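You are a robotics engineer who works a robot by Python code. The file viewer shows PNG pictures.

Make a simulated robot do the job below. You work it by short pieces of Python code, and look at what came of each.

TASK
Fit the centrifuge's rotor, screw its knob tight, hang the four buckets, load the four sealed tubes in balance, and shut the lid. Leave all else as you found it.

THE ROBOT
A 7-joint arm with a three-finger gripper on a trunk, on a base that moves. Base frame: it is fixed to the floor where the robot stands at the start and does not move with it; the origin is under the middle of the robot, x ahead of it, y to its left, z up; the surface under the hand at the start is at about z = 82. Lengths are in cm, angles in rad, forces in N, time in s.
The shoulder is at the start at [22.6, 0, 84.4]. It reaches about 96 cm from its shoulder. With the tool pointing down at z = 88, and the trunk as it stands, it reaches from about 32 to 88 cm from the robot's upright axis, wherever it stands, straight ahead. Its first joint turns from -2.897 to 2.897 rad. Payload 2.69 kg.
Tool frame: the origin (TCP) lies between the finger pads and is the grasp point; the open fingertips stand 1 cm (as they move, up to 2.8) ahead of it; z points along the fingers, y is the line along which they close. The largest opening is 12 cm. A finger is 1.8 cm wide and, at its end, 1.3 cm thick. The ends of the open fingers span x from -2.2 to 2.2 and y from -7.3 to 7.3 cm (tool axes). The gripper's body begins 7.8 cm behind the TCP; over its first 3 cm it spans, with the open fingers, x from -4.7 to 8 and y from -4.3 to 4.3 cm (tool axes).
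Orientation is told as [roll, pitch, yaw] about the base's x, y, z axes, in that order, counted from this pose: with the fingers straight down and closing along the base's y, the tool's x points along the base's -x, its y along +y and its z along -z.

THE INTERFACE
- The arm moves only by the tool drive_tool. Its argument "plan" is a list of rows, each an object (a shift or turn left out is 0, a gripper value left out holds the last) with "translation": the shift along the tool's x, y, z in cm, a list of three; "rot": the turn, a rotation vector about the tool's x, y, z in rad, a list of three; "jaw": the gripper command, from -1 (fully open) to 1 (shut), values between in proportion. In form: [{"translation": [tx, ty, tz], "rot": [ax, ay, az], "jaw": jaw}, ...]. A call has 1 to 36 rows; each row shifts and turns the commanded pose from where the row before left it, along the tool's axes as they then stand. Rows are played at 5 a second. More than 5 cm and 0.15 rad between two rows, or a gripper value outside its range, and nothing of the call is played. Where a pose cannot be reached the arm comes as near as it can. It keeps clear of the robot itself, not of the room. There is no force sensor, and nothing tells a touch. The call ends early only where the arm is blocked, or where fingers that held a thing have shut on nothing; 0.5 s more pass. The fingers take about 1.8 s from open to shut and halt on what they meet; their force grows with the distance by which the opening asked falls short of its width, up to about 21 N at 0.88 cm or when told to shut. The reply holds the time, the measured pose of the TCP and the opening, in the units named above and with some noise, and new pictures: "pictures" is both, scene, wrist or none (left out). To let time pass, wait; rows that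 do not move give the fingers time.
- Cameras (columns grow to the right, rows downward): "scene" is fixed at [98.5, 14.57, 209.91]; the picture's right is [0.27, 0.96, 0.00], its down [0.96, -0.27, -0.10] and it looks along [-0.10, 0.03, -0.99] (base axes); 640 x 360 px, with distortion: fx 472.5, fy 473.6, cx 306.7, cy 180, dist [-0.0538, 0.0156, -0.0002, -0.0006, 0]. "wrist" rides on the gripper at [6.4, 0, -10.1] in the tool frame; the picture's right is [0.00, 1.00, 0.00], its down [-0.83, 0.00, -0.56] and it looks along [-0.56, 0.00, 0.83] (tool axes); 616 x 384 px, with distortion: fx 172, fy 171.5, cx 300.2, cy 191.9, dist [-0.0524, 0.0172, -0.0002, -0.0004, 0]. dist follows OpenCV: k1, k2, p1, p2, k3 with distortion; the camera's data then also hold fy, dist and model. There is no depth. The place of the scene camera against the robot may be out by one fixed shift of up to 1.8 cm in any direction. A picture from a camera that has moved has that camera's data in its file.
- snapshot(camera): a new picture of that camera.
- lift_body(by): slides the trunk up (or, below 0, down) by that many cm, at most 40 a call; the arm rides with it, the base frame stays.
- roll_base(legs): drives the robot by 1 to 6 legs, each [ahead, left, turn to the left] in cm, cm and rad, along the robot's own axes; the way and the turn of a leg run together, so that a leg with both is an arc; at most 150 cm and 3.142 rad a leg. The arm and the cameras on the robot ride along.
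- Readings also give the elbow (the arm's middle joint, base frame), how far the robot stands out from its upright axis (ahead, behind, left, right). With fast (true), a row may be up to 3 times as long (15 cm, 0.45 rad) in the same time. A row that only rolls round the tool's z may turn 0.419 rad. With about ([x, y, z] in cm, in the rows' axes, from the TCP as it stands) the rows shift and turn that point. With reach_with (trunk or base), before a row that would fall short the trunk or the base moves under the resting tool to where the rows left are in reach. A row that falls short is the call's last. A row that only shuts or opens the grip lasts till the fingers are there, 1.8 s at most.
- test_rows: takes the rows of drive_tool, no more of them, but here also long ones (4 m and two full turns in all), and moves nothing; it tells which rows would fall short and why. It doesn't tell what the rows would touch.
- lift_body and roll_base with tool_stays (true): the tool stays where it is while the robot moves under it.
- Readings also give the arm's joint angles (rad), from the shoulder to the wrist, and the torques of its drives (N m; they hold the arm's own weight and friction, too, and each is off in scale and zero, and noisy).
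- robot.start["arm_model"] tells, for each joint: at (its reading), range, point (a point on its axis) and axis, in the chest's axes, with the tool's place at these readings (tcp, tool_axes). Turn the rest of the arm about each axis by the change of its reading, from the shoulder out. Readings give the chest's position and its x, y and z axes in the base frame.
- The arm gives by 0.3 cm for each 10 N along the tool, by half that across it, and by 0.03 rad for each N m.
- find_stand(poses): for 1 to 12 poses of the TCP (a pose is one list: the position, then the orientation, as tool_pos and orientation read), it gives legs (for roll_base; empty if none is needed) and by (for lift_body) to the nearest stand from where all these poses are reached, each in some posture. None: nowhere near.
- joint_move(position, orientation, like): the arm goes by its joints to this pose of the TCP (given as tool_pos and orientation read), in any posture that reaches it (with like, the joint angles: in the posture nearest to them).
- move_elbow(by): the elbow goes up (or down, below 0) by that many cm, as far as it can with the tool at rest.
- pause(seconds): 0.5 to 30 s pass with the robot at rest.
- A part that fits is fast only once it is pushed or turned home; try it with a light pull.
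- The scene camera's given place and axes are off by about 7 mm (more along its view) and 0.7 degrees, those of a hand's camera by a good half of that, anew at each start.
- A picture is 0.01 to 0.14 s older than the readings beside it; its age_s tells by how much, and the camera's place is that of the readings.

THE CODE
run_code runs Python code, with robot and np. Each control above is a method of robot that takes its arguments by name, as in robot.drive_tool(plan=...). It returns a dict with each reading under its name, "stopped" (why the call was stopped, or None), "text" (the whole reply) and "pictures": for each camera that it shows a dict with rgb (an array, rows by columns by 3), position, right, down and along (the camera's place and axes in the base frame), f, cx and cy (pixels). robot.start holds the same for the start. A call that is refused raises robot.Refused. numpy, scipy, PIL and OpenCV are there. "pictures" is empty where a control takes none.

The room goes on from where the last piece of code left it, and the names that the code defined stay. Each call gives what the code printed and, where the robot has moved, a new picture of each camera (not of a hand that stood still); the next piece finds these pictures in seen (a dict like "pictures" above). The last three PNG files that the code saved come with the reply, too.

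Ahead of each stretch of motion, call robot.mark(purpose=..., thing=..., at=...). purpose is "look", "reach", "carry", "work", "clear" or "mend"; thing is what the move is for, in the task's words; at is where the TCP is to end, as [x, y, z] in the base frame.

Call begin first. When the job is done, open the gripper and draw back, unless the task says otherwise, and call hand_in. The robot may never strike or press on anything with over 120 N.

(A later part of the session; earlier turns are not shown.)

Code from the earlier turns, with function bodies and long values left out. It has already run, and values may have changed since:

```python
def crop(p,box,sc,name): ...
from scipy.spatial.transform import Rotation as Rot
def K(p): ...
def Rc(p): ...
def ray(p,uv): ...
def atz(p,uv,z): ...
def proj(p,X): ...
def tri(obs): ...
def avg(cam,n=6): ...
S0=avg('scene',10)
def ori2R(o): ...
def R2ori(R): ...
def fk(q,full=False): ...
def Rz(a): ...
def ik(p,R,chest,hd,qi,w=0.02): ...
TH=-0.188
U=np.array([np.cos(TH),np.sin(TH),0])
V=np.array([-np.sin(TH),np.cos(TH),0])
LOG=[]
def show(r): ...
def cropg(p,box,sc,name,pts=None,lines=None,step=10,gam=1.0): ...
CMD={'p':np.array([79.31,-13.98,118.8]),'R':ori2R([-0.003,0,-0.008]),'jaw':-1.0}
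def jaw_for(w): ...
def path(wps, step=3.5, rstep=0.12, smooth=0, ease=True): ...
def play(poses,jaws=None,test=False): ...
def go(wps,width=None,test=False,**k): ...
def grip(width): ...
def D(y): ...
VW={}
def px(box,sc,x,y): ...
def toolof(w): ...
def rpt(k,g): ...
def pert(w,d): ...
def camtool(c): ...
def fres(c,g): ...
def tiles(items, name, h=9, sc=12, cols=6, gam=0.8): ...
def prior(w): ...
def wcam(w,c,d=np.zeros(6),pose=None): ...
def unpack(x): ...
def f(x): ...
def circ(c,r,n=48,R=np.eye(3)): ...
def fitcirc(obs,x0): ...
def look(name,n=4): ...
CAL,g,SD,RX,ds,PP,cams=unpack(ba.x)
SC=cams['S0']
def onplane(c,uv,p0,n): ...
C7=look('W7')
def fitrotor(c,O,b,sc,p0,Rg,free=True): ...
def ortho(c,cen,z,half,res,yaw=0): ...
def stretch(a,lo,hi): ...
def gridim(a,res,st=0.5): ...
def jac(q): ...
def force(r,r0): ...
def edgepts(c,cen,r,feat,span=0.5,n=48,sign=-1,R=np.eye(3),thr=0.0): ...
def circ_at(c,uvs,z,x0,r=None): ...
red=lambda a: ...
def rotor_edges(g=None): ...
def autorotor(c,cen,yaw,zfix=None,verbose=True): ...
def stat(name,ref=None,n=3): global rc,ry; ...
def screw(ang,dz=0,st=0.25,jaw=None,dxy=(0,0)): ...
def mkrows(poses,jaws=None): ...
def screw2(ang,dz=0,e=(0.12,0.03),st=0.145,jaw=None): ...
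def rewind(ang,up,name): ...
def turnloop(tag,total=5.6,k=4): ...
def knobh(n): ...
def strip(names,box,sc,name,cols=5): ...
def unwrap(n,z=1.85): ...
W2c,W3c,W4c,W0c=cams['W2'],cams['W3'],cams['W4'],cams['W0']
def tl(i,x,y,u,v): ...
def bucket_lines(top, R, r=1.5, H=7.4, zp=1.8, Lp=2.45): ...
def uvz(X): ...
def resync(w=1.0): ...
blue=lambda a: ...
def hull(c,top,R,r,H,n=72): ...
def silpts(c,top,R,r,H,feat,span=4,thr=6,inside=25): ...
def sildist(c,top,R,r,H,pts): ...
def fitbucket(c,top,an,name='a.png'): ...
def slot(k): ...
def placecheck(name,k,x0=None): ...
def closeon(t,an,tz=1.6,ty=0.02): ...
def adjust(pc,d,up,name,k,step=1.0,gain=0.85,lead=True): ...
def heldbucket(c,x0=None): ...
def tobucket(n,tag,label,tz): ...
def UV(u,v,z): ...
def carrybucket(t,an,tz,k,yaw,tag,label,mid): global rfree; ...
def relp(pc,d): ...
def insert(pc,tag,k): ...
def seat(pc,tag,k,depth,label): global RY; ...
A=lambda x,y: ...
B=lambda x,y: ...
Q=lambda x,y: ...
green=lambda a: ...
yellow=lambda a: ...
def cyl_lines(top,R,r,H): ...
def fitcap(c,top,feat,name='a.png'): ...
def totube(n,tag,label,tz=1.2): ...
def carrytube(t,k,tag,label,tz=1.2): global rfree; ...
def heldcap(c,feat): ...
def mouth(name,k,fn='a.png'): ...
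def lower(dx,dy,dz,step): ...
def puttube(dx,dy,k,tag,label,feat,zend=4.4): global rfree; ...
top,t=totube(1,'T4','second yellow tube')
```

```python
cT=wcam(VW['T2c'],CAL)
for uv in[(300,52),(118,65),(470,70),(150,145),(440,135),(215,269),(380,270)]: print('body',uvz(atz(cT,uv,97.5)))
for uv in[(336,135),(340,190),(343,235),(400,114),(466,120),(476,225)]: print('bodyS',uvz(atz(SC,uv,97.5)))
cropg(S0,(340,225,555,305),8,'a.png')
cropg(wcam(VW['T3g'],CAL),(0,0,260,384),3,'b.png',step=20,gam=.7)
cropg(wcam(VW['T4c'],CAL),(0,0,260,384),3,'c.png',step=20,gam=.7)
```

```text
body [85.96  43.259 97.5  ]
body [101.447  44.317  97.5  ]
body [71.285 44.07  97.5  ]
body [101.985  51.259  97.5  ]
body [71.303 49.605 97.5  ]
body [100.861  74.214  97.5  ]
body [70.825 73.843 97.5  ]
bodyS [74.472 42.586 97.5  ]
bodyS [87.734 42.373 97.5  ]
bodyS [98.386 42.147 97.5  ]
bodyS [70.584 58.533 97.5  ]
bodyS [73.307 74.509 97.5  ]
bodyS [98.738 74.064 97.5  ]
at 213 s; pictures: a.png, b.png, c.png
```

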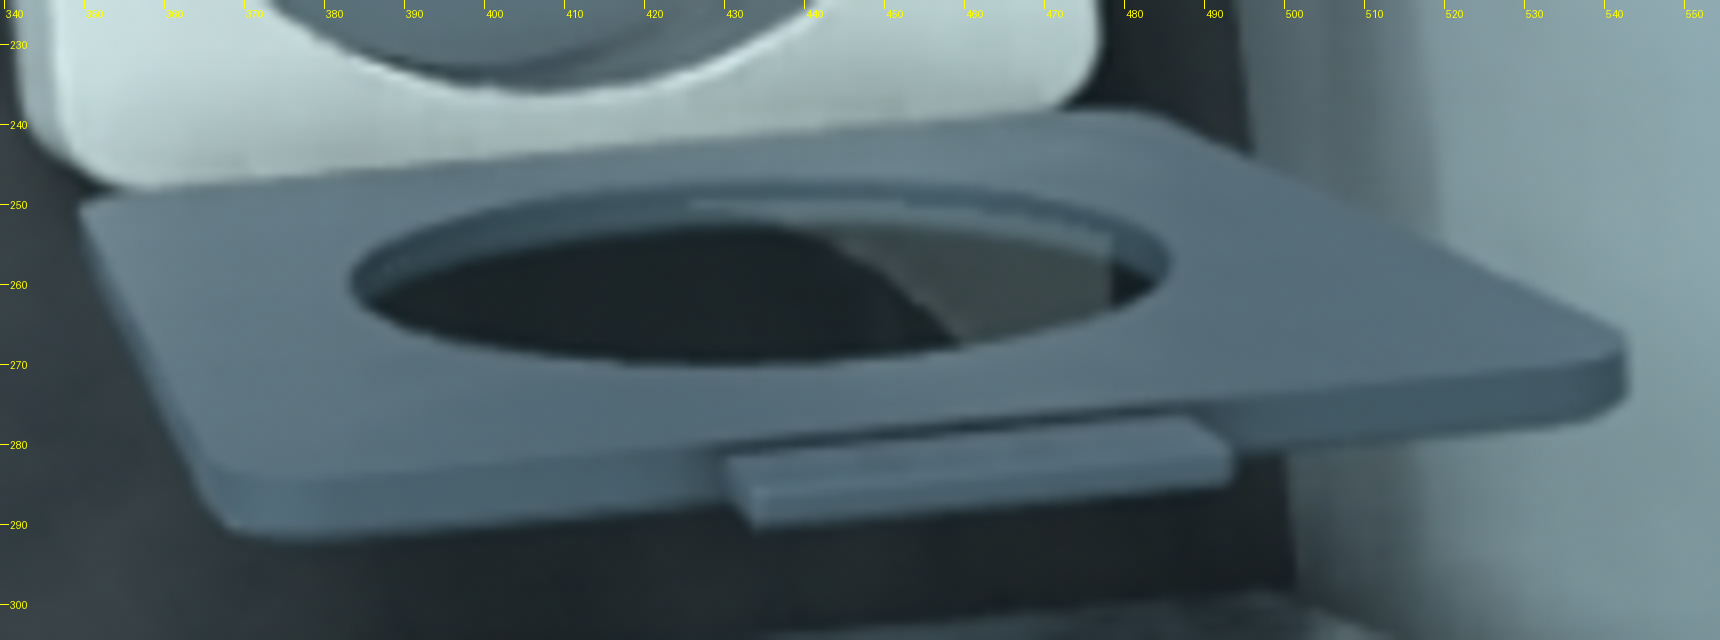

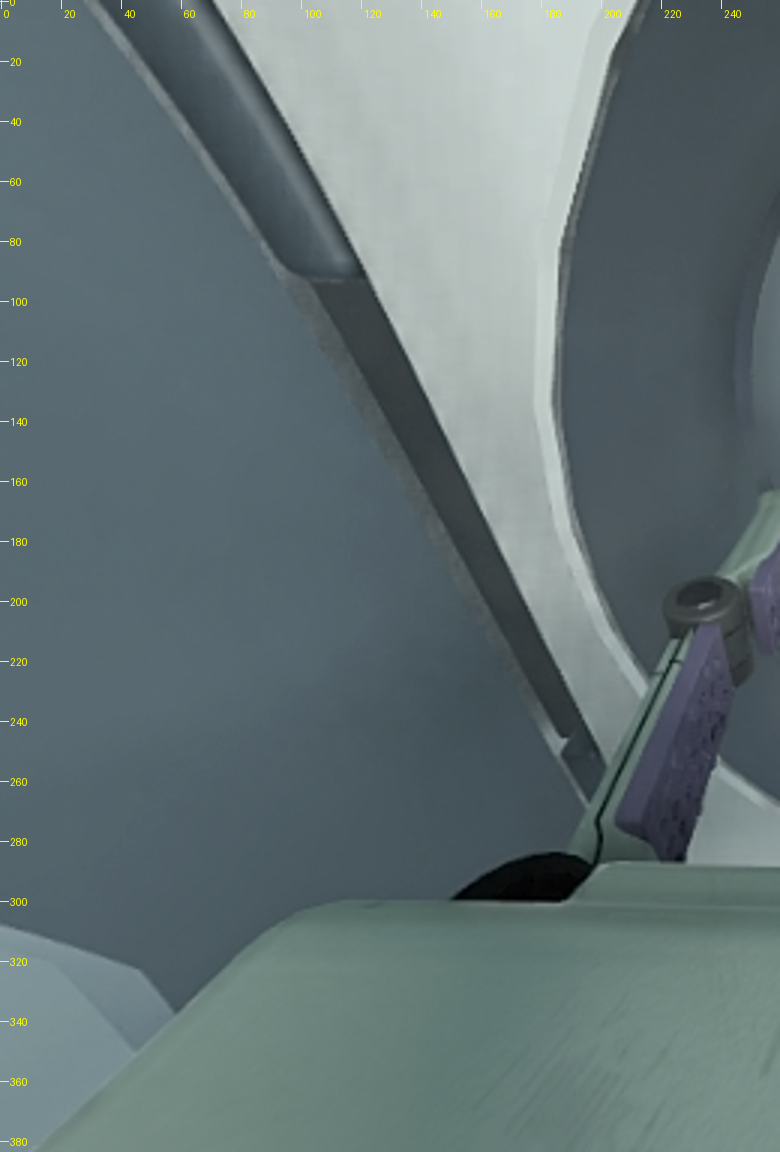

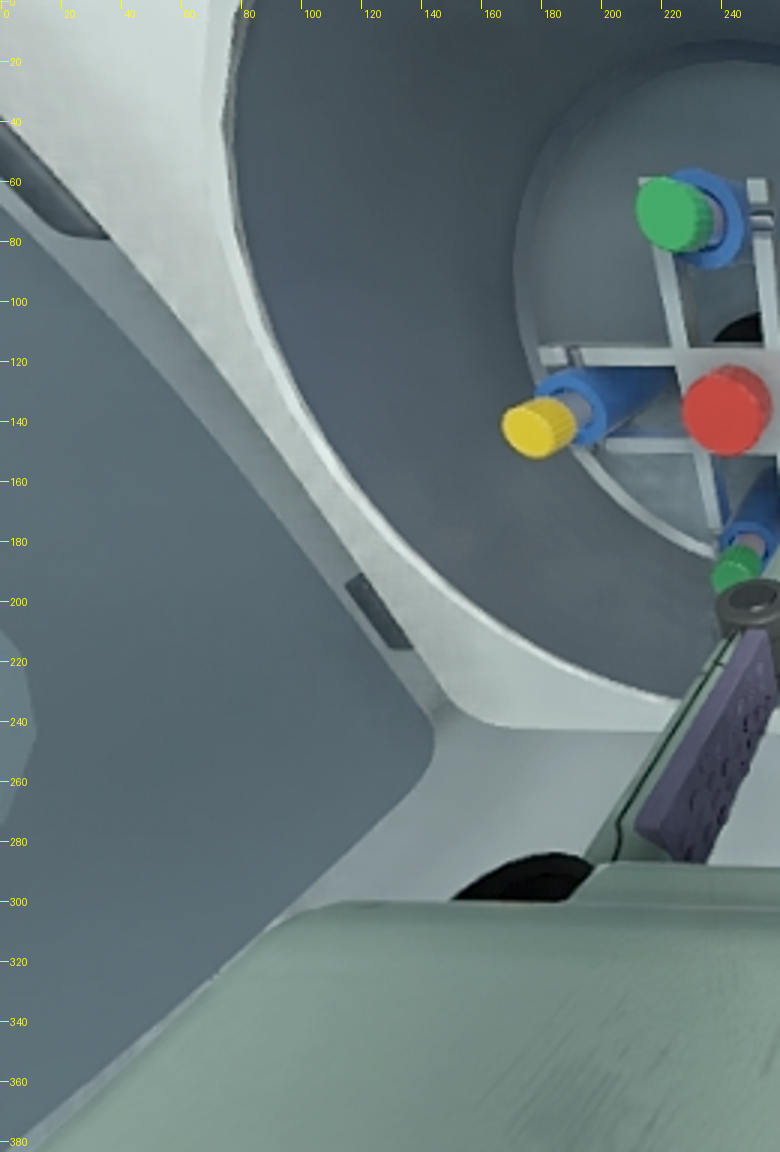

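```python
c3,c4=wcam(VW['T3g'],CAL),wcam(VW['T4c'],CAL)
def tri2(obs):  # line along V: intersect in the u-z plane
    A=[];b=[]
    for c,uv in obs:
        o,d=ray(c,uv);o=uvz(o)[[0,2]];d=uvz(d)[[0,2]];d/=np.linalg.norm(d);n=np.array([-d[1],d[0]]);A.append(n);b.append(n@o)
    x=np.linalg.lstsq(np.array(A),np.array(b),rcond=None)[0];return x,np.array(A)@x-b
P3=lambda x,y:(c3,px((0,0),3,x,y));P4=lambda x,y:(c4,px((0,0),3,x,y));PS=lambda x,y:(SC,px((340,225),8,x,y))
print('body back edge',tri2([P3(366,278),P3(211,0),P4(110,238),P4(362,572)]))
print('barrel top',tri2([P3(270,250),P3(100,0),P4(50,225),P4(346,587)]))
print('lid low edge',tri2([P3(85,0),P3(560,757),P4(0,208),P4(400,665),PS(600,150)]))
def atv(o,v): return uvz(onplane(o[0],o[1],v*V,V))
for q in[(1200,132),(1400,228),(1600,320)]: print('left edge',atv(PS(*q),73.9))
for q in[(400,800),(300,900),(100,1085)]: print('left edge w',atv(P4(*q),73.9))
for q in[(95,235),(200,445)]: print('right edge',atv(PS(*q),43.15))
for uv in[(20,26),(60,40),(5,21)]: print('right edge w',atv((cT,uv),43.15))
for z in(128,129,130): print(z,'top edge',uvz(atz(*PS(500,465),z)),uvz(atz(*PS(500,526),z)),'tab root',uvz(atz(*PS(724,456),z)),uvz(atz(*PS(1187,416),z)))
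for z in(130,131,132): print(z,'tab tip',uvz(atz(*PS(750,489),z)),uvz(atz(*PS(1232,446),z)),uvz(atz(*PS(754,531),z)))
```

```text
body back edge (array([101.41 ,  98.099]), array([-0.009,  0.009,  0.005, -0.005]))
barrel top (array([102.776,  97.944]), array([-0.015,  0.014,  0.003, -0.002]))
lid low edge (array([101.648,  99.079]), array([-0.031,  0.033, -0.17 ,  0.17 , -0.003]))
left edge [102.226  73.9   105.231]
left edge [104.103  73.9   117.371]
left edge [105.505  73.9   127.038]
left edge w [102.144  73.9   101.995]
left edge w [102.48   73.9   106.231]
left edge w [102.857  73.9   110.831]
right edge [102.491  43.15  103.715]
right edge [105.778  43.15  124.412]
right edge w [102.35   43.15  101.268]
right edge w [103.833  43.15   98.421]
right edge w [102.132  43.15  101.88 ]
128 top edge [106.289  49.117 128.   ] [107.572  48.995 128.   ] tab root [106.526  53.954 128.   ] [106.587  64.093 128.   ]
129 top edge [106.146  48.923 129.   ] [107.413  48.802 129.   ] tab root [106.38   53.701 129.   ] [106.441  63.716 129.   ]
130 top edge [106.003  48.729 130.   ] [107.255  48.61  130.   ] tab root [106.234  53.448 130.   ] [106.294  63.339 130.   ]
130 tab tip [106.962  53.927 130.   ] [107.002  64.231 130.   ] [107.832  53.925 130.   ]
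131 tab tip [106.807  53.668 131.   ] [106.847  63.843 131.   ] [107.666  53.666 131.   ]
132 tab tip [106.652  53.409 132.   ] [106.691  63.454 132.   ] [107.501  53.407 132.   ]
at 213 s; pictures: none, as the robot has not moved
```

```python
ZW=np.array([0,0,1.]);HU,HZ,TH0=102.05,98.4,1.717
ee=lambda th:-np.cos(th)*U+np.sin(th)*ZW
nn=lambda th:np.sin(th)*U+np.cos(th)*ZW
def lidR(tht,be):
    z=-ee(tht)*np.cos(be)+V*np.sin(be);y=nn(tht);return np.c_[np.cross(y,z),y,z]
def lidpose(th,tht,be,e=32.6,n=0.27,v=57.5,back=0):
    R=lidR(tht,be);G=UV(HU,v,HZ)+e*ee(th)+n*nn(th);return G-(1.9+back)*R[:,2],R
rad=np.radians
def transit(Rg,pre):
    R0_=CMD['R'];Rd=D(TH+1.5*np.pi);tilt=Rot.from_matrix(Rg@Rd.T).as_rotvec();y0=R2ori(R0_)[2]
    Rf=lambda a,b:Rot.from_rotvec(tilt*b).as_matrix()@D(y0+(TH+1.5*np.pi-y0)*a)
    p=CMD['p'];return [(p+[0,0,6.5],R0_),(UV(81,56,113),Rf(.33,.35)),(UV(86,52,125),Rf(.66,.75)),(UV(96,49.5,135),Rf(1,1)),(pre,Rg)]
r=LOG[-1];CHP=np.array(r['chest position']);qn=np.array(r['joint angles'])
def simik(ps,q,ch=CHP,every=3):
    for i,(p,R) in enumerate(ps):
        q,e=ik(p,R,ch,-0.008,q,w=0.3)
        if i%every==0 or i==len(ps)-1 or e>.3: print(i,uvz(p),q,round(e,2),'elbow',uvz(fk(q,True)[2][3]+ch))
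    return q
g=lidpose(TH0,rad(68),rad(58));pre=lidpose(TH0,rad(68),rad(58),back=7)
tw=transit(g[1],pre[0])
arc=[lidpose(rad(a),rad(b),rad(c_)) for a,b,c_ in[(88,66,58),(78,63,57),(68,59,55),(58,54,50),(48,47,42),(38,39,34),(28,30,26),(18,21,18),(9,13,12),(0,5,8)]]
print(robot.test_rows(plan=mkrows(tw+[g]+arc))['text'])
q=simik(path(tw+[g]+arc),qn)
cropg(W2c,(440,70,616,150),8,'a.png');cropg(wcam(VW['W6'],CAL),(400,270,616,384),6,'b.png')
print('panel',tri2([(c4,(376,222)),(c4,(420,85)),(cT,(470,85)),(SC,(400,104))]),tri([(W2c,(520,87.5)),(W4c,(482,270)),(C7,(447,224))]))
```

```text
would fall short: row 3, 4, 5 (row 3: the arm would meet the robot's body; short by 8.0 cm and 0.698 rad; another posture of the arm reaches the last pose; with reach_with the robot looks for a place from which the rows are in reach)
0 [79.512 58.661 98.626] [-1.596  1.846  1.317  1.736  1.252  1.766  1.543] 0.0 elbow [ 44.039  56.334 114.103]
3 [ 79.756  58.223 104.98 ] [-1.604  1.947  1.237  1.692  1.191  1.789  1.374] 0.0 elbow [ 43.953  54.968 117.765]
6 [ 80.211  57.411 107.912] [-1.646  2.033  1.203  1.744  1.194  1.72   1.015] 0.0 elbow [ 42.911  53.401 120.669]
9 [ 80.666  56.598 110.844] [-1.671  2.139  1.183  1.773  1.202  1.676  0.656] 0.0 elbow [ 42.668  51.319 123.959]
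12 [ 81.396  55.683 113.95 ] [-1.638  2.164  1.12   1.78   1.279  1.732  0.274] 0.0 elbow [ 43.721  50.83  124.878]
15 [ 82.891  54.487 117.538] [-1.59   2.164  1.039  1.787  1.386  1.776 -0.101] 0.0 elbow [ 45.007  50.834 125.089]
18 [ 84.385  53.292 121.125] [-1.489  2.164  0.986  1.769  1.527  1.88  -0.463] 0.0 elbow [ 47.852  50.887 125.219]
21 [ 85.88   52.096 124.713] [-1.359  2.164  0.968  1.727  1.691  2.007 -0.788] 0.58 elbow [ 51.562  50.63  125.263]
22 [ 86.784  51.804 125.784] [-1.33   2.164  0.968  1.711  1.733  2.007 -0.888] 1.04 elbow [ 52.376  50.516 125.263]
23 [ 87.816  51.546 126.816] [-1.296  2.164  0.97   1.688  1.778  2.007 -0.986] 1.31 elbow [ 53.354  50.351 125.258]
24 [ 88.848  51.288 127.848] [-1.26   2.164  0.974  1.664  1.825  2.007 -1.083] 1.6 elbow [ 54.371  50.146 125.249]
25 [ 89.88  51.03 128.88] [-1.223  2.164  0.98   1.639  1.875  2.007 -1.178] 1.93 elbow [ 55.431  49.896 125.233]
26 [ 90.912  50.772 129.912] [-1.184  2.164  0.988  1.61   1.927  2.007 -1.27 ] 2.28 elbow [ 56.543  49.59  125.213]
27 [ 91.943  50.514 130.943] [-1.142  2.164  0.999  1.578  1.983  2.007 -1.36 ] 2.65 elbow [ 57.718  49.219 125.187]
28 [ 92.975  50.256 131.975] [-1.096  2.164  1.012  1.541  2.042  2.007 -1.447] 3.04 elbow [ 58.968  48.764 125.156]
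29 [ 94.007  49.998 133.007] [-1.047  2.164  1.027  1.498  2.104  2.007 -1.531] 3.43 elbow [ 60.312  48.201 125.119]
30 [ 95.039  49.74  134.039] [-0.992  2.164  1.043  1.445  2.17   2.007 -1.609] 3.81 elbow [ 61.78   47.495 125.077]
31 [ 96.237  49.512 135.   ] [-0.922  2.164  1.066  1.374  2.245  2.007 -1.673] 4.06 elbow [ 63.571  46.49  125.02 ]
32 [ 99.678  49.679 134.994] [-0.755  2.164  1.132  1.183  2.344  2.007 -1.608] 2.71 elbow [ 67.582  43.587 124.848]
33 [103.119  49.846 134.989] [-0.583  2.164  1.181  0.973  2.451  2.007 -1.537] 0.73 elbow [ 71.105  39.921 124.715]
36 [105.539  55.889 131.617] [-0.623  2.096  1.203  0.93   2.473  1.898 -1.528] 0.0 elbow [ 71.373  41.835 122.616]
39 [ 95.247  55.906 131.286] [-1.022  2.105  1.047  1.437  2.243  2.007 -1.741] 0.0 elbow [ 61.447  49.05  123.324]
42 [ 85.564  56.02  127.783] [-1.357  1.98   0.819  1.84   2.058  2.007 -1.929] 0.0 elbow [ 51.358  53.975 120.007]
45 [ 77.309  56.337 121.678] [-1.555  1.621  0.56   2.167  1.937  1.949 -1.974] 0.0 elbow [ 43.679  57.577 108.278]
48 [ 71.36   56.722 113.584] [-1.699  1.126  0.401  2.404  1.829  1.771 -1.818] 0.0 elbow [38.715 54.615 90.899]
51 [ 68.063  57.11  103.977] [-1.789  0.554  0.335  2.452  1.675  1.598 -1.381] 0.0 elbow [40.424 42.423 74.595]
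53 [67.576 57.236 98.834] [-1.807  0.3    0.325  2.409  1.599  1.549 -1.115] 0.0 elbow [43.299 35.05  70.064]
panel (array([66.989, 94.486]), array([ 0.694,  0.5  , -0.81 , -0.416])) (array([73.379, 32.576, 87.235]), [0.07, 0.03, 0.1])
at 213 s; pictures: scene, wrist, a.png, b.png
```

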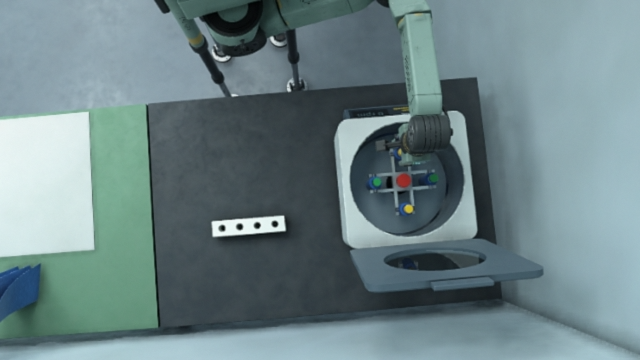

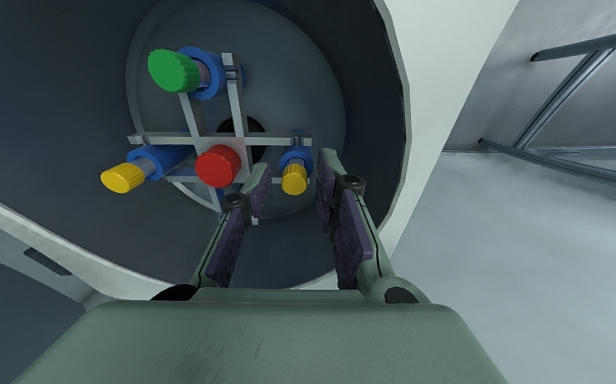

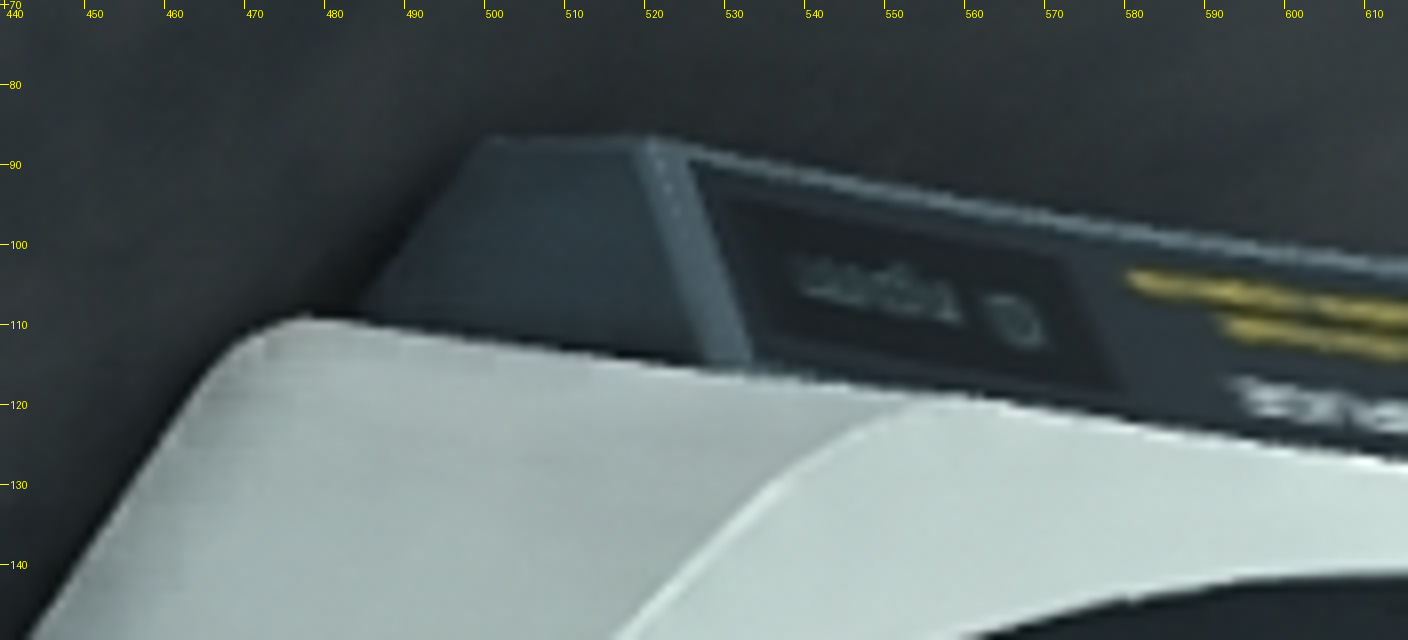

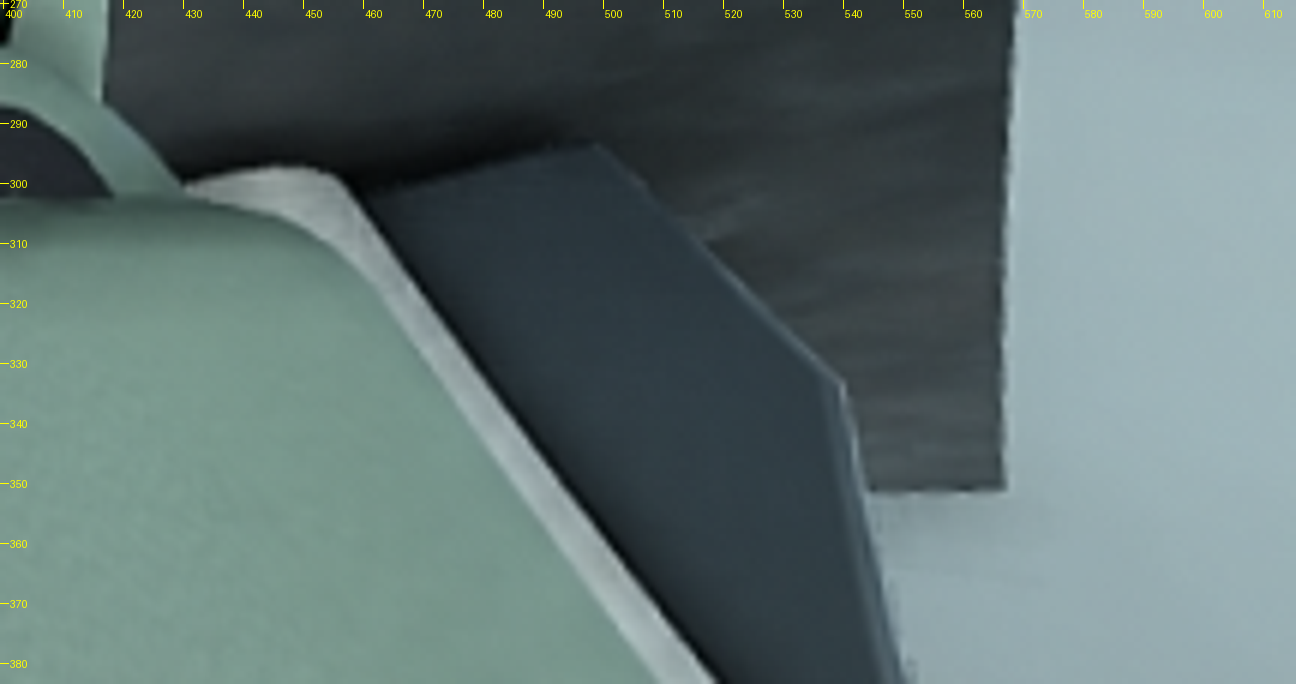

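```python
def transit2(Rg,pre,via):
    R0_=CMD['R'];Rd=D(TH+1.5*np.pi);y0=R2ori(R0_)[2];out=[(CMD['p']+[0,0,6.5],R0_)]
    for q,a,b,Rv in via:
        tilt=Rot.from_matrix(Rv@Rd.T).as_rotvec();out.append((q,Rot.from_rotvec(tilt*b).as_matrix()@D(y0+(TH+1.5*np.pi-y0)*a)))
    return out+[(pre,Rg)]
opts={}
for be,tt in[(58,68),(64,70),(64,76)]:
  g=lidpose(TH0,rad(tt),rad(be));pre=lidpose(TH0,rad(tt),rad(be),e=35,v=50.5)
  for nm,Rv in[('a',lidR(rad(55),rad(68))),('b',lidR(rad(45),rad(60))),('c',lidR(rad(65),rad(72)))]:
    via=[(UV(83,57,110),.3,.45,Rv),(UV(89,54,121),.7,.9,Rv),(UV(98,49,133.5),1,1,Rv)]
    tw=transit2(g[1],pre[0],via);opts[(be,tt,nm)]=(tw,g);print(be,tt,nm,robot.test_rows(plan=mkrows(tw+[g]))['text'])
```

```text
58 68 a would fall short: row 4, 5 (row 4: the arm would meet the robot's body; short by 16.3 cm and 1.012 rad; another posture of the arm reaches the last pose; with reach_with the robot looks for a place from which the rows are in reach)
58 68 b every row is in reach
58 68 c would fall short: row 3, 4, 5 (row 3: the arm would meet the robot's body; short by 2.8 cm and 0.314 rad; another posture of the arm reaches the last pose; with reach_with the robot looks for a place from which the rows are in reach)
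64 70 a would fall short: row 4, 5 (row 4: the arm would meet the robot's body; short by 16.3 cm and 1.012 rad; another posture of the arm reaches the last pose; with reach_with the robot looks for a place from which the rows are in reach)
64 70 b every row is in reach
64 70 c would fall short: row 3, 4, 5 (row 3: the arm would meet the robot's body; short by 2.8 cm and 0.314 rad; another posture of the arm reaches the last pose; with reach_with the robot looks for a place from which the rows are in reach)
64 76 a would fall short: row 4, 5 (row 4: the arm would meet the robot's body; short by 16.3 cm and 1.012 rad; another posture of the arm reaches the last pose; with reach_with the robot looks for a place from which the rows are in reach)
64 76 b would fall short: row 5 (row 5: joint 2, 6 at its end (1 is at the shoulder); short by 5.6 cm and 0.349 rad; another posture of the arm reaches the last pose; with reach_with the robot looks for a place from which the rows are in reach)
64 76 c would fall short: row 3, 4, 5 (row 3: the arm would meet the robot's body; short by 2.8 cm and 0.314 rad; another posture of the arm reaches the last pose; with reach_with the robot looks for a place from which the rows are in reach)
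at 213 s; pictures: scene, wrist
```

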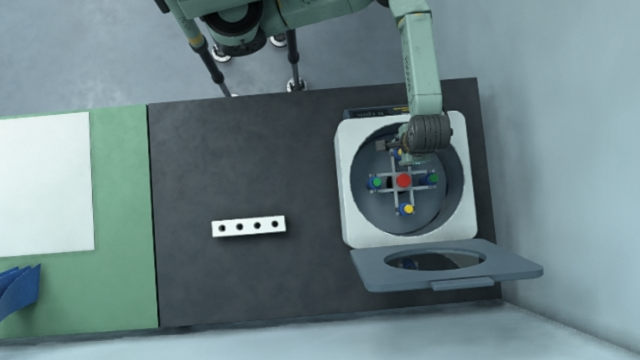

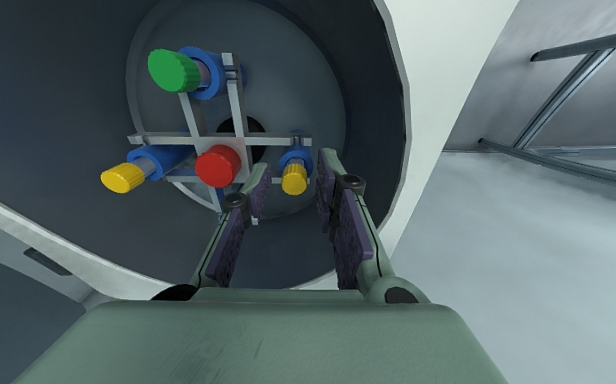

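```python
def handpts(w):
    P={}
    for nm,sg,xs in(('thumb',-1,np.linspace(-.9,.9,7)),('two',1,np.linspace(-2.2,2.2,15))):
        L=[]
        for z in np.linspace(2.9,-7.8,36):
            th=np.interp(z,[-7.8,-2.5,2.9],[2.8,2.6,1.3]);y0=np.interp(z,[-7.8,-2.5,2.9],[1.8,w/2,w/2])
            L+=[[x,sg*(y0+t),z] for x in xs for t in(0,th/2,th)]
        P[nm]=np.array(L)
    P['body']=np.array([[x,y,z] for x in np.linspace(-4.7,10,8) for y in np.linspace(-4.3,4.3,5) for z in(-7.8,-10,-13)]+[[x,y,z] for x in(-4.7,0,4.7) for y in(-4.7,0,4.7) for z in np.arange(-28,-13,2)])
    return P
def sdbox(X,lo,hi):
    d=np.maximum(np.array(lo)-X,X-np.array(hi));return np.linalg.norm(np.maximum(d,0),axis=1)+np.minimum(d.max(1),0)
LID=dict(e1=30.87,n0=-.38,n1=.95,t1=33.4,tn0=-.16,tn1=.7)
def clear(p,R,w,th):
    o={}
    for k,P in handpts(w).items():
        X=P@R.T+p;Y=X-UV(HU,0,HZ);L=np.c_[Y@ee(th),Y@V,Y@nn(th)];Bx=np.c_[X@U,X@V,X[:,2]]
        o[k]=(round(float(min(sdbox(L,[.6,43.3,LID['n0']],[LID['e1'],73.8,LID['n1']]).min(),sdbox(L,[30,53.5,LID['tn0']],[LID['t1'],63.6,LID['tn1']]).min())),2),round(float(sdbox(Bx,[71.3,43.3,81],[101.5,73.8,98]).min()),1))
    return o
Rv=lidR(rad(45),rad(60));g=lidpose(TH0,rad(70),rad(64));pre=lidpose(TH0,rad(66),rad(64),e=35.2,v=49.5,n=-1)
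via=[(UV(83,57,110),.3,.45,Rv),(UV(89,53,122),.7,.9,Rv),(UV(96,48,133.5),1,1,Rv)]
tw=transit2(pre[1],pre[0],via);ps=path(tw,step=4,rstep=0.147,smooth=1.0);print(len(ps))
for i,(p,R) in enumerate(ps):
    if i<6 or i>len(ps)-12: print(i,uvz(p),clear(p,R,5.5,TH0))
print(robot.test_rows(plan=mkrows(ps[:36]))['text']);q=simik(ps,qn,every=5)
```

```text
31
0 [79.512 58.661 98.888] {'thumb': (17.08, -2.0), 'two': (24.91, -2.0), 'body': (18.87, 8.7)}
1 [ 79.601  58.618 102.157] {'thumb': (17.47, 1.3), 'two': (24.91, 1.3), 'body': (19.26, 12.0)}
2 [ 79.871  58.49  104.018] {'thumb': (17.56, 3.2), 'two': (24.3, 2.9), 'body': (18.57, 13.3)}
3 [ 80.273  58.298 104.843] {'thumb': (17.37, 4.2), 'two': (23.44, 3.4), 'body': (17.55, 13.6)}
4 [ 80.682  58.104 105.616] {'thumb': (17.06, 5.2), 'two': (22.57, 3.9), 'body': (16.59, 13.9)}
5 [ 81.091  57.909 106.389] {'thumb': (16.85, 6.2), 'two': (21.71, 4.4), 'body': (15.72, 14.3)}
20 [ 89.011  52.982 121.943] {'thumb': (16.98, 22.1), 'two': (10.73, 20.2), 'body': (13.99, 23.0)}
21 [ 89.883  52.369 123.447] {'thumb': (16.52, 23.3), 'two': (10.32, 22.2), 'body': (14.54, 24.7)}
22 [ 90.906  51.639 125.131] {'thumb': (15.68, 24.5), 'two': (9.45, 24.3), 'body': (13.67, 25.7)}
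23 [ 91.936  50.903 126.824] {'thumb': (14.72, 25.8), 'two': (8.48, 26.4), 'body': (12.47, 26.8)}
24 [ 92.967  50.166 128.517] {'thumb': (13.71, 27.0), 'two': (7.6, 28.6), 'body': (11.41, 28.1)}
25 [ 93.998  49.43  130.211] {'thumb': (12.67, 28.3), 'two': (6.83, 30.8), 'body': (10.58, 29.5)}
26 [ 95.049  48.699 131.894] {'thumb': (11.58, 29.7), 'two': (6.43, 33.0), 'body': (10.46, 31.0)}
27 [ 96.939  48.162 133.146] {'thumb': (9.62, 30.7), 'two': (6.09, 34.7), 'body': (10.19, 32.3)}
28 [100.073  47.914 133.761] {'thumb': (7.16, 31.6), 'two': (4.19, 34.8), 'body': (8.33, 33.2)}
29 [103.924  47.833 134.008] {'thumb': (4.12, 32.2), 'two': (3.64, 35.0), 'body': (6.62, 33.7)}
30 [105.85   47.792 134.131] {'thumb': (2.9, 32.6), 'two': (4.11, 35.2), 'body': (6.1, 34.0)}
would fall short: row 29, 30 (row 29: joint 2, 6 at its end (1 is at the shoulder); short by 3.1 cm and 0.157 rad; another posture of the arm reaches the last pose; with reach_with the robot looks for a place from which the rows are in reach)
0 [79.512 58.661 98.888] [-1.595  1.849  1.313  1.733  1.248  1.769  1.544] 0.0 elbow [ 44.073  56.299 114.229]
5 [ 81.091  57.909 106.389] [-1.678  1.977  1.189  1.81   1.26   1.633  1.004] 0.0 elbow [ 41.63   54.081 118.899]
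10 [ 83.212  56.848 110.431] [-1.723  2.139  1.157  1.954  1.422  1.494  0.194] 0.0 elbow [ 41.145  50.953 124.03 ]
15 [ 86.051  54.966 116.102] [-1.702  2.164  1.055  2.028  1.629  1.474 -0.611] 0.0 elbow [ 41.82   50.359 125.046]
20 [ 89.011  52.982 121.943] [-1.446  2.164  1.057  1.977  1.922  1.773 -1.37 ] 0.0 elbow [ 49.203  50.994 125.042]
25 [ 93.998  49.43  130.211] [-1.13   2.164  1.038  1.723  2.132  1.963 -1.936] 0.0 elbow [ 58.131  49.145 125.09 ]
28 [100.073  47.914 133.761] [-0.818  2.164  1.146  1.381  2.338  2.007 -1.932] 0.99 elbow [ 66.227  44.78  124.809]
29 [103.924  47.833 134.008] [-0.608  2.164  1.251  1.111  2.445  2.007 -1.725] 0.58 elbow [ 70.794  40.533 124.525]
30 [105.85   47.792 134.131] [-0.495  2.164  1.304  0.958  2.501  2.    -1.619] 0.0 elbow [ 72.856  37.858 124.375]
at 213 s; pictures: scene, wrist
```

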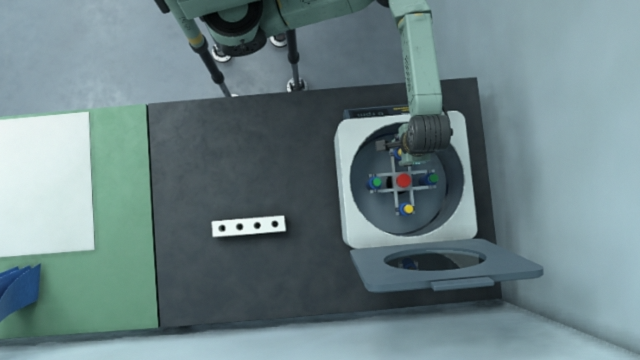

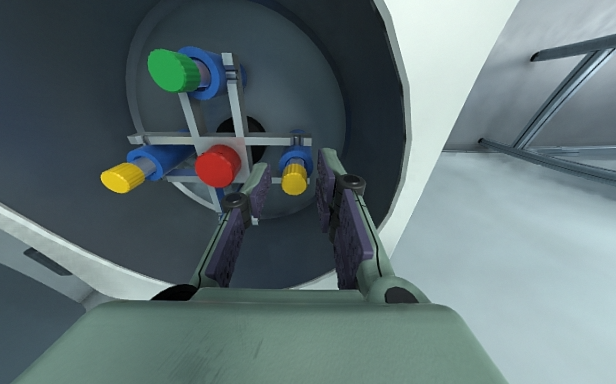

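```python
Rv=lidR(rad(45),rad(62));pre=lidpose(TH0,rad(61),rad(66),e=34.4,v=49.5,n=-1)
via=[(UV(83,57,110),.3,.45,Rv),(UV(89,53,121),.7,.9,Rv),(UV(96.5,48.5,132),1,1,Rv)]
tw=transit2(pre[1],pre[0],via);ps=path(tw,step=4,rstep=0.147,smooth=1.0);print(len(ps))
for i,(p,R) in enumerate(ps):
    if i>len(ps)-7: print(i,uvz(p),clear(p,R,5.5,TH0))
print(robot.test_rows(plan=mkrows(ps[:36]))['text'])
g=lidpose(TH0,rad(70),rad(62),n=-0.1)
print('grasp',clear(*g,5.5,TH0),clear(*g,3.6,TH0))
ARC=[(88,67,60),(78,63,57),(68,59,54),(58,54,50),(48,47,42),(38,38,34),(28,29,26),(18,20,18),(9,11,12),(0,2,8)]
arc=[lidpose(rad(a),rad(b),rad(c_)) for a,b,c_ in ARC]
for (a,b,c_),(p,R) in zip(ARC,arc): print(a,clear(p,R,3.0,rad(a)))
print(robot.test_rows(plan=mkrows(tw+[g]+arc))['text'])
```

```text
31
25 [ 94.137  49.918 128.534] {'thumb': (12.41, 26.8), 'two': (6.46, 29.1), 'body': (9.8, 27.6)}
26 [ 95.237  49.258 130.147] {'thumb': (11.26, 28.1), 'two': (5.7, 31.2), 'body': (9.08, 29.0)}
27 [ 96.94   48.672 131.529] {'thumb': (9.46, 29.2), 'two': (4.99, 33.1), 'body': (8.65, 30.4)}
28 [ 99.881  48.24  132.435] {'thumb': (7.02, 30.3), 'two': (3.38, 33.7), 'body': (7.25, 31.4)}
29 [103.742  47.921 132.988] {'thumb': (3.74, 31.1), 'two': (2.96, 34.3), 'body': (5.76, 32.1)}
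30 [105.698  47.764 133.255] {'thumb': (2.24, 31.6), 'two': (3.69, 34.8), 'body': (5.4, 32.5)}
would fall short: row 29 (row 29: joint 2, 6 at its end (1 is at the shoulder); short by 2.0 cm and 0.07 rad; another posture of the arm reaches the last pose; with reach_with the robot looks for a place from which the rows are in reach)
grasp {'thumb': (1.54, 30.1), 'two': (1.67, 32.5), 'body': (2.09, 31.6)} {'thumb': (0.7, 30.5), 'two': (0.72, 32.0), 'body': (2.09, 31.6)}
88 {'thumb': (0.29, 30.7), 'two': (0.81, 31.4), 'body': (2.35, 32.0)}
78 {'thumb': (0.47, 29.9), 'two': (0.88, 30.9), 'body': (3.03, 31.6)}
68 {'thumb': (0.66, 28.2), 'two': (0.95, 29.5), 'body': (3.61, 30.1)}
58 {'thumb': (0.81, 25.5), 'two': (0.94, 27.2), 'body': (4.36, 27.8)}
48 {'thumb': (0.9, 21.9), 'two': (0.85, 24.2), 'body': (5.79, 24.8)}
38 {'thumb': (0.94, 17.7), 'two': (0.82, 20.6), 'body': (6.81, 20.7)}
28 {'thumb': (0.99, 12.9), 'two': (0.79, 16.4), 'body': (7.26, 16.5)}
18 {'thumb': (1.04, 7.7), 'two': (0.76, 11.6), 'body': (7.76, 12.9)}
9 {'thumb': (1.04, 2.9), 'two': (0.81, 7.0), 'body': (8.14, 11.0)}
0 {'thumb': (1.04, 0.8), 'two': (0.86, 2.2), 'body': (8.39, 10.8)}
would fall short: row 5 (row 5: joint 2, 6 at its end (1 is at the shoulder); short by 9.4 cm and 0.279 rad; another posture of the arm reaches the last pose; with reach_with the robot looks for a place from which the rows are in reach)
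at 213 s; pictures: scene, wrist
```

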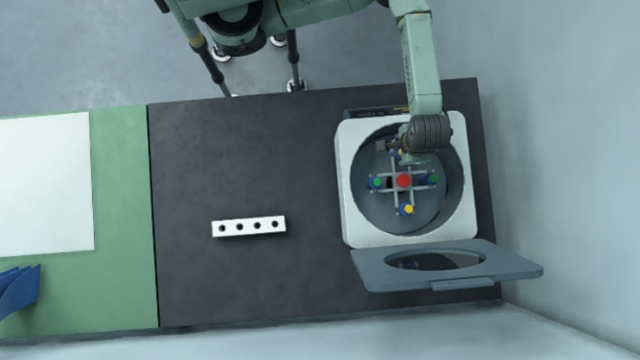

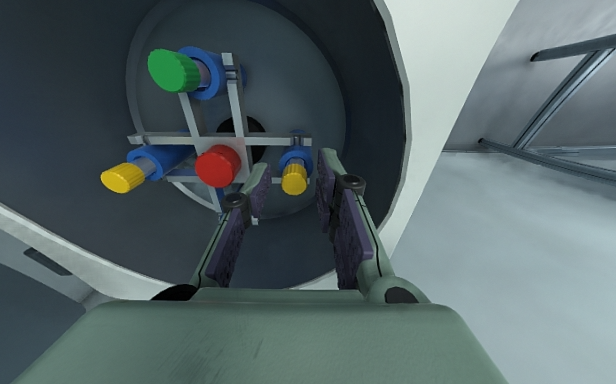

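```python
G_={}
for tv,bv,tp,bp in[(38,55,52,58),(38,55,58,58),(35,50,50,54),(42,58,56,60),(35,52,62,56)]:
    Rv=lidR(rad(tv),rad(bv));pre=lidpose(TH0,rad(tp),rad(bp),e=34.6,v=50,n=-1)
    via=[(UV(83,57,110),.3,.45,Rv),(UV(89,53,121),.7,.9,Rv),(UV(96.5,49,132),1,1,Rv)]
    tw=transit2(pre[1],pre[0],via);ps=path(tw,step=4,rstep=0.147,smooth=1.0);g=lidpose(TH0,rad(68),rad(58),n=-0.1);G_[(tv,bv,tp,bp)]=ps
    print((tv,bv,tp,bp),len(ps),min(min(v[0] for v in clear(p,R,5.5,TH0).values()) for p,R in ps),robot.test_rows(plan=mkrows(ps+[g]))['text'],'|',robot.test_rows(plan=mkrows(tw+[g]+arc))['text'])
```

```text
(38, 55, 52, 58) 31 1.79 every row is in reach | every row is in reach
(38, 55, 58, 58) 31 2.11 every row is in reach | every row is in reach
(35, 50, 50, 54) 31 1.67 every row is in reach | every row is in reach
(42, 58, 56, 60) 31 2.02 every row is in reach | every row is in reach
(35, 52, 62, 56) 32 2.31 every row is in reach | every row is in reach
at 213 s; pictures: scene, wrist
```

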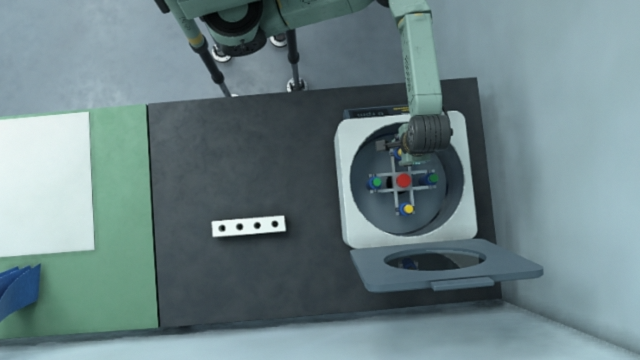

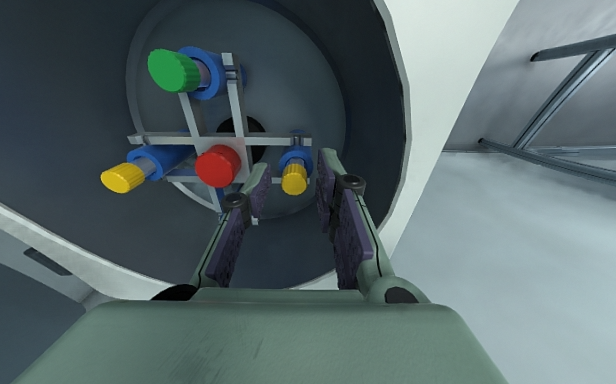

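```python
ps=G_[(38,55,58,58)];g=lidpose(TH0,rad(68),rad(58),n=-0.1)
robot.mark(purpose='reach',thing='lid',at=[float(v) for v in g[0]])
r=play(ps[:28],[None]*3+[jaw_for(5.5)]*25)
def lidlines(th):
    f=lambda e,v,n:UV(HU,v,HZ)+e*ee(th)+n*nn(th);L=[]
    def seg(a,b): return [np.array(a)*(1-t)+np.array(b)*t for t in np.linspace(0,1,12)]
    for n in(LID['n0'],LID['n1']): L.append(seg(f(LID['e1'],50,n),f(LID['e1'],71,n)))
    for n in(LID['tn0'],LID['tn1']): L.append(seg(f(LID['e1'],53.5,n),f(LID['t1'],53.5,n))+seg(f(LID['t1'],53.5,n),f(LID['t1'],63.6,n))+seg(f(LID['t1'],63.6,n),f(LID['e1'],63.6,n)))
    return L
L1=look('L1');cropg(L1,(0,0,616,384),2,'a.png',lines=lidlines(TH0),step=50)
S2=avg('scene',6);cropg(S2,(345,120,470,240),8,'b.png')
```

```text
{'stopped': None, 'clock': 218.7, 'tool_pos': [104.77, 30.15, 131.67], 'orientation': [1.145, 0.537, -0.919], 'gripper_width': 5.52, 'joint angles': [-1.025, 2.07, 0.988, 1.662, 2.29, 1.946, -2.201], 'joint torques': [0.27, 13.2, -11.86, -4.95, 1.28, -0.66, 0.01], 'elbow': [69.64, 37.21, 122.47], 'chest position': [41.23, 12.63, 103.5]}
  cmd [104.526  30.125 131.638] [ 1.145  0.539 -0.922] err [0.244 0.025 0.032] [-0.002 -0.001  0.003]
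at 219 s; pictures: scene, wrist, a.png, b.png
```

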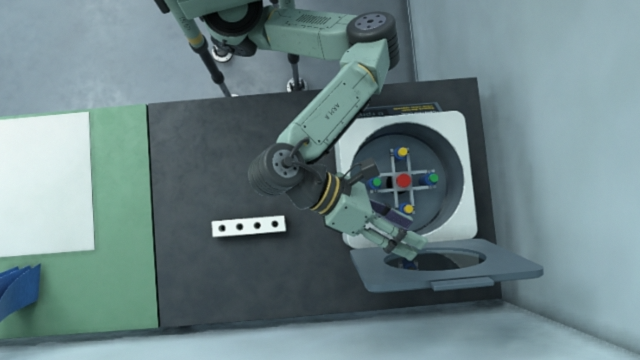

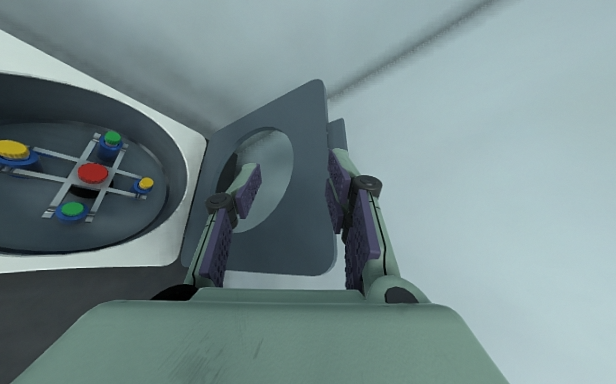

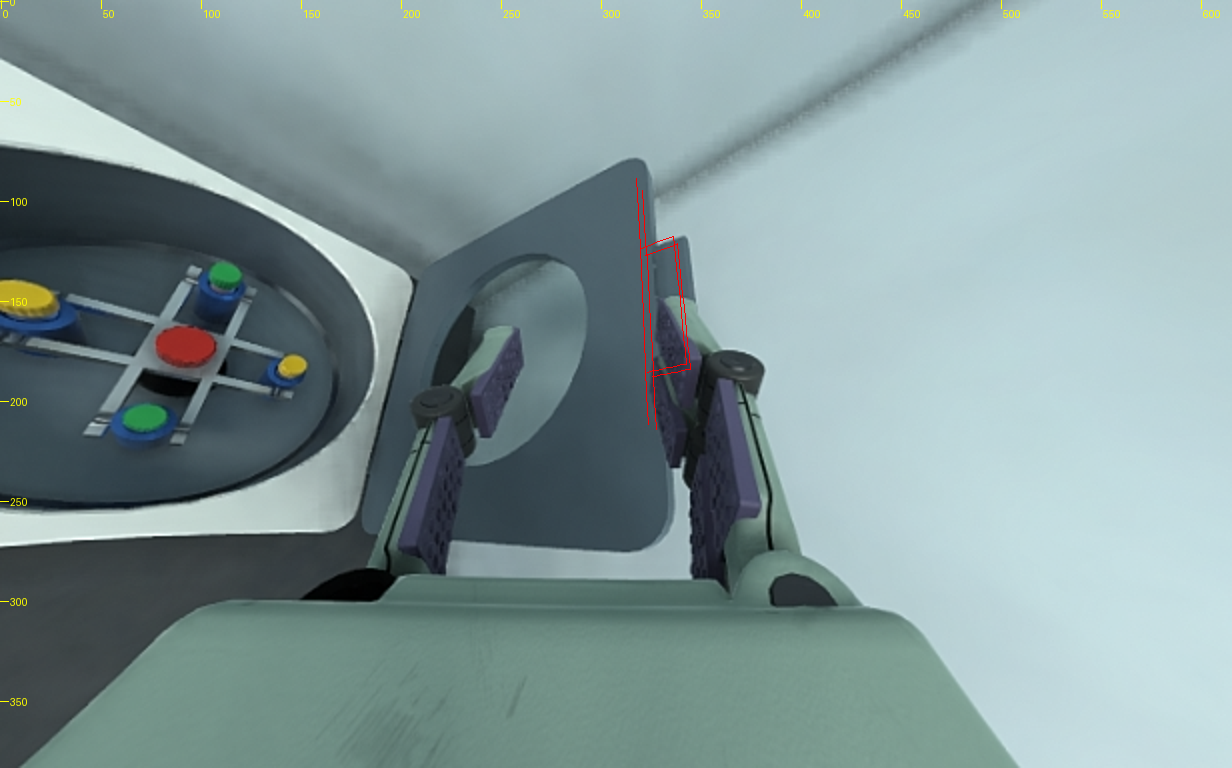

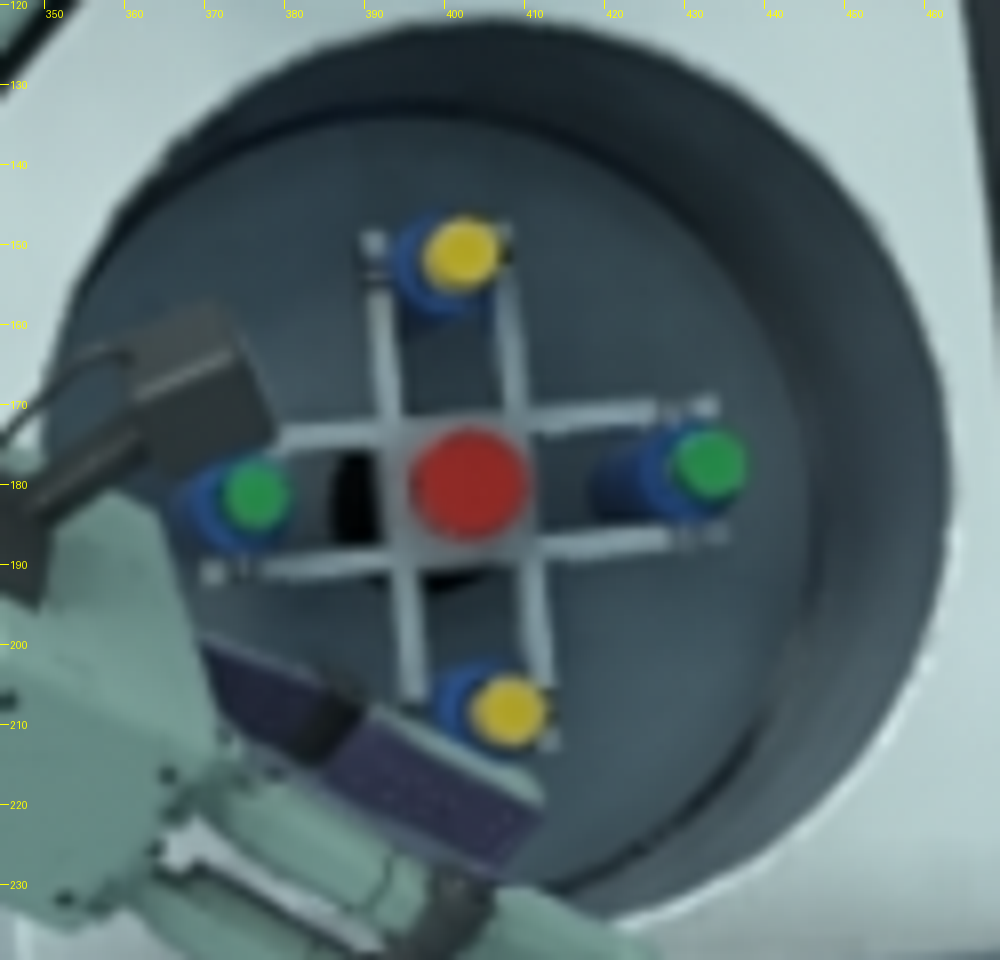

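```python
cropg(L1,(290,70,380,160),11,'a.png');cropg(L1,(150,110,350,290),6,'b.png')
for nm,a,b in[('left',(112,137),(433.2,177.7)),('right',(72,208.5),(376.4,181.6)),('rear',(146,182.5),(408,208.6)),('front',(10,149),(402.4,151.3)),('knob',(92,173),(403.3,180))]: print(nm,tri([(L1,a),(SC,b)]))
```

```text
left (array([97.457, 47.946, 96.078]), [0.24, 0.24])
right (array([ 95.248,  31.209, 115.107]), [0.05, 0.05])
rear (array([102.73 ,  39.401,  98.154]), [0.12, 0.12])
front (array([88.875, 43.71 , 91.951]), [0.22, 0.22])
knob (array([95.967, 41.175, 94.024]), [0.24, 0.24])
at 219 s; pictures: a.png, b.png
```

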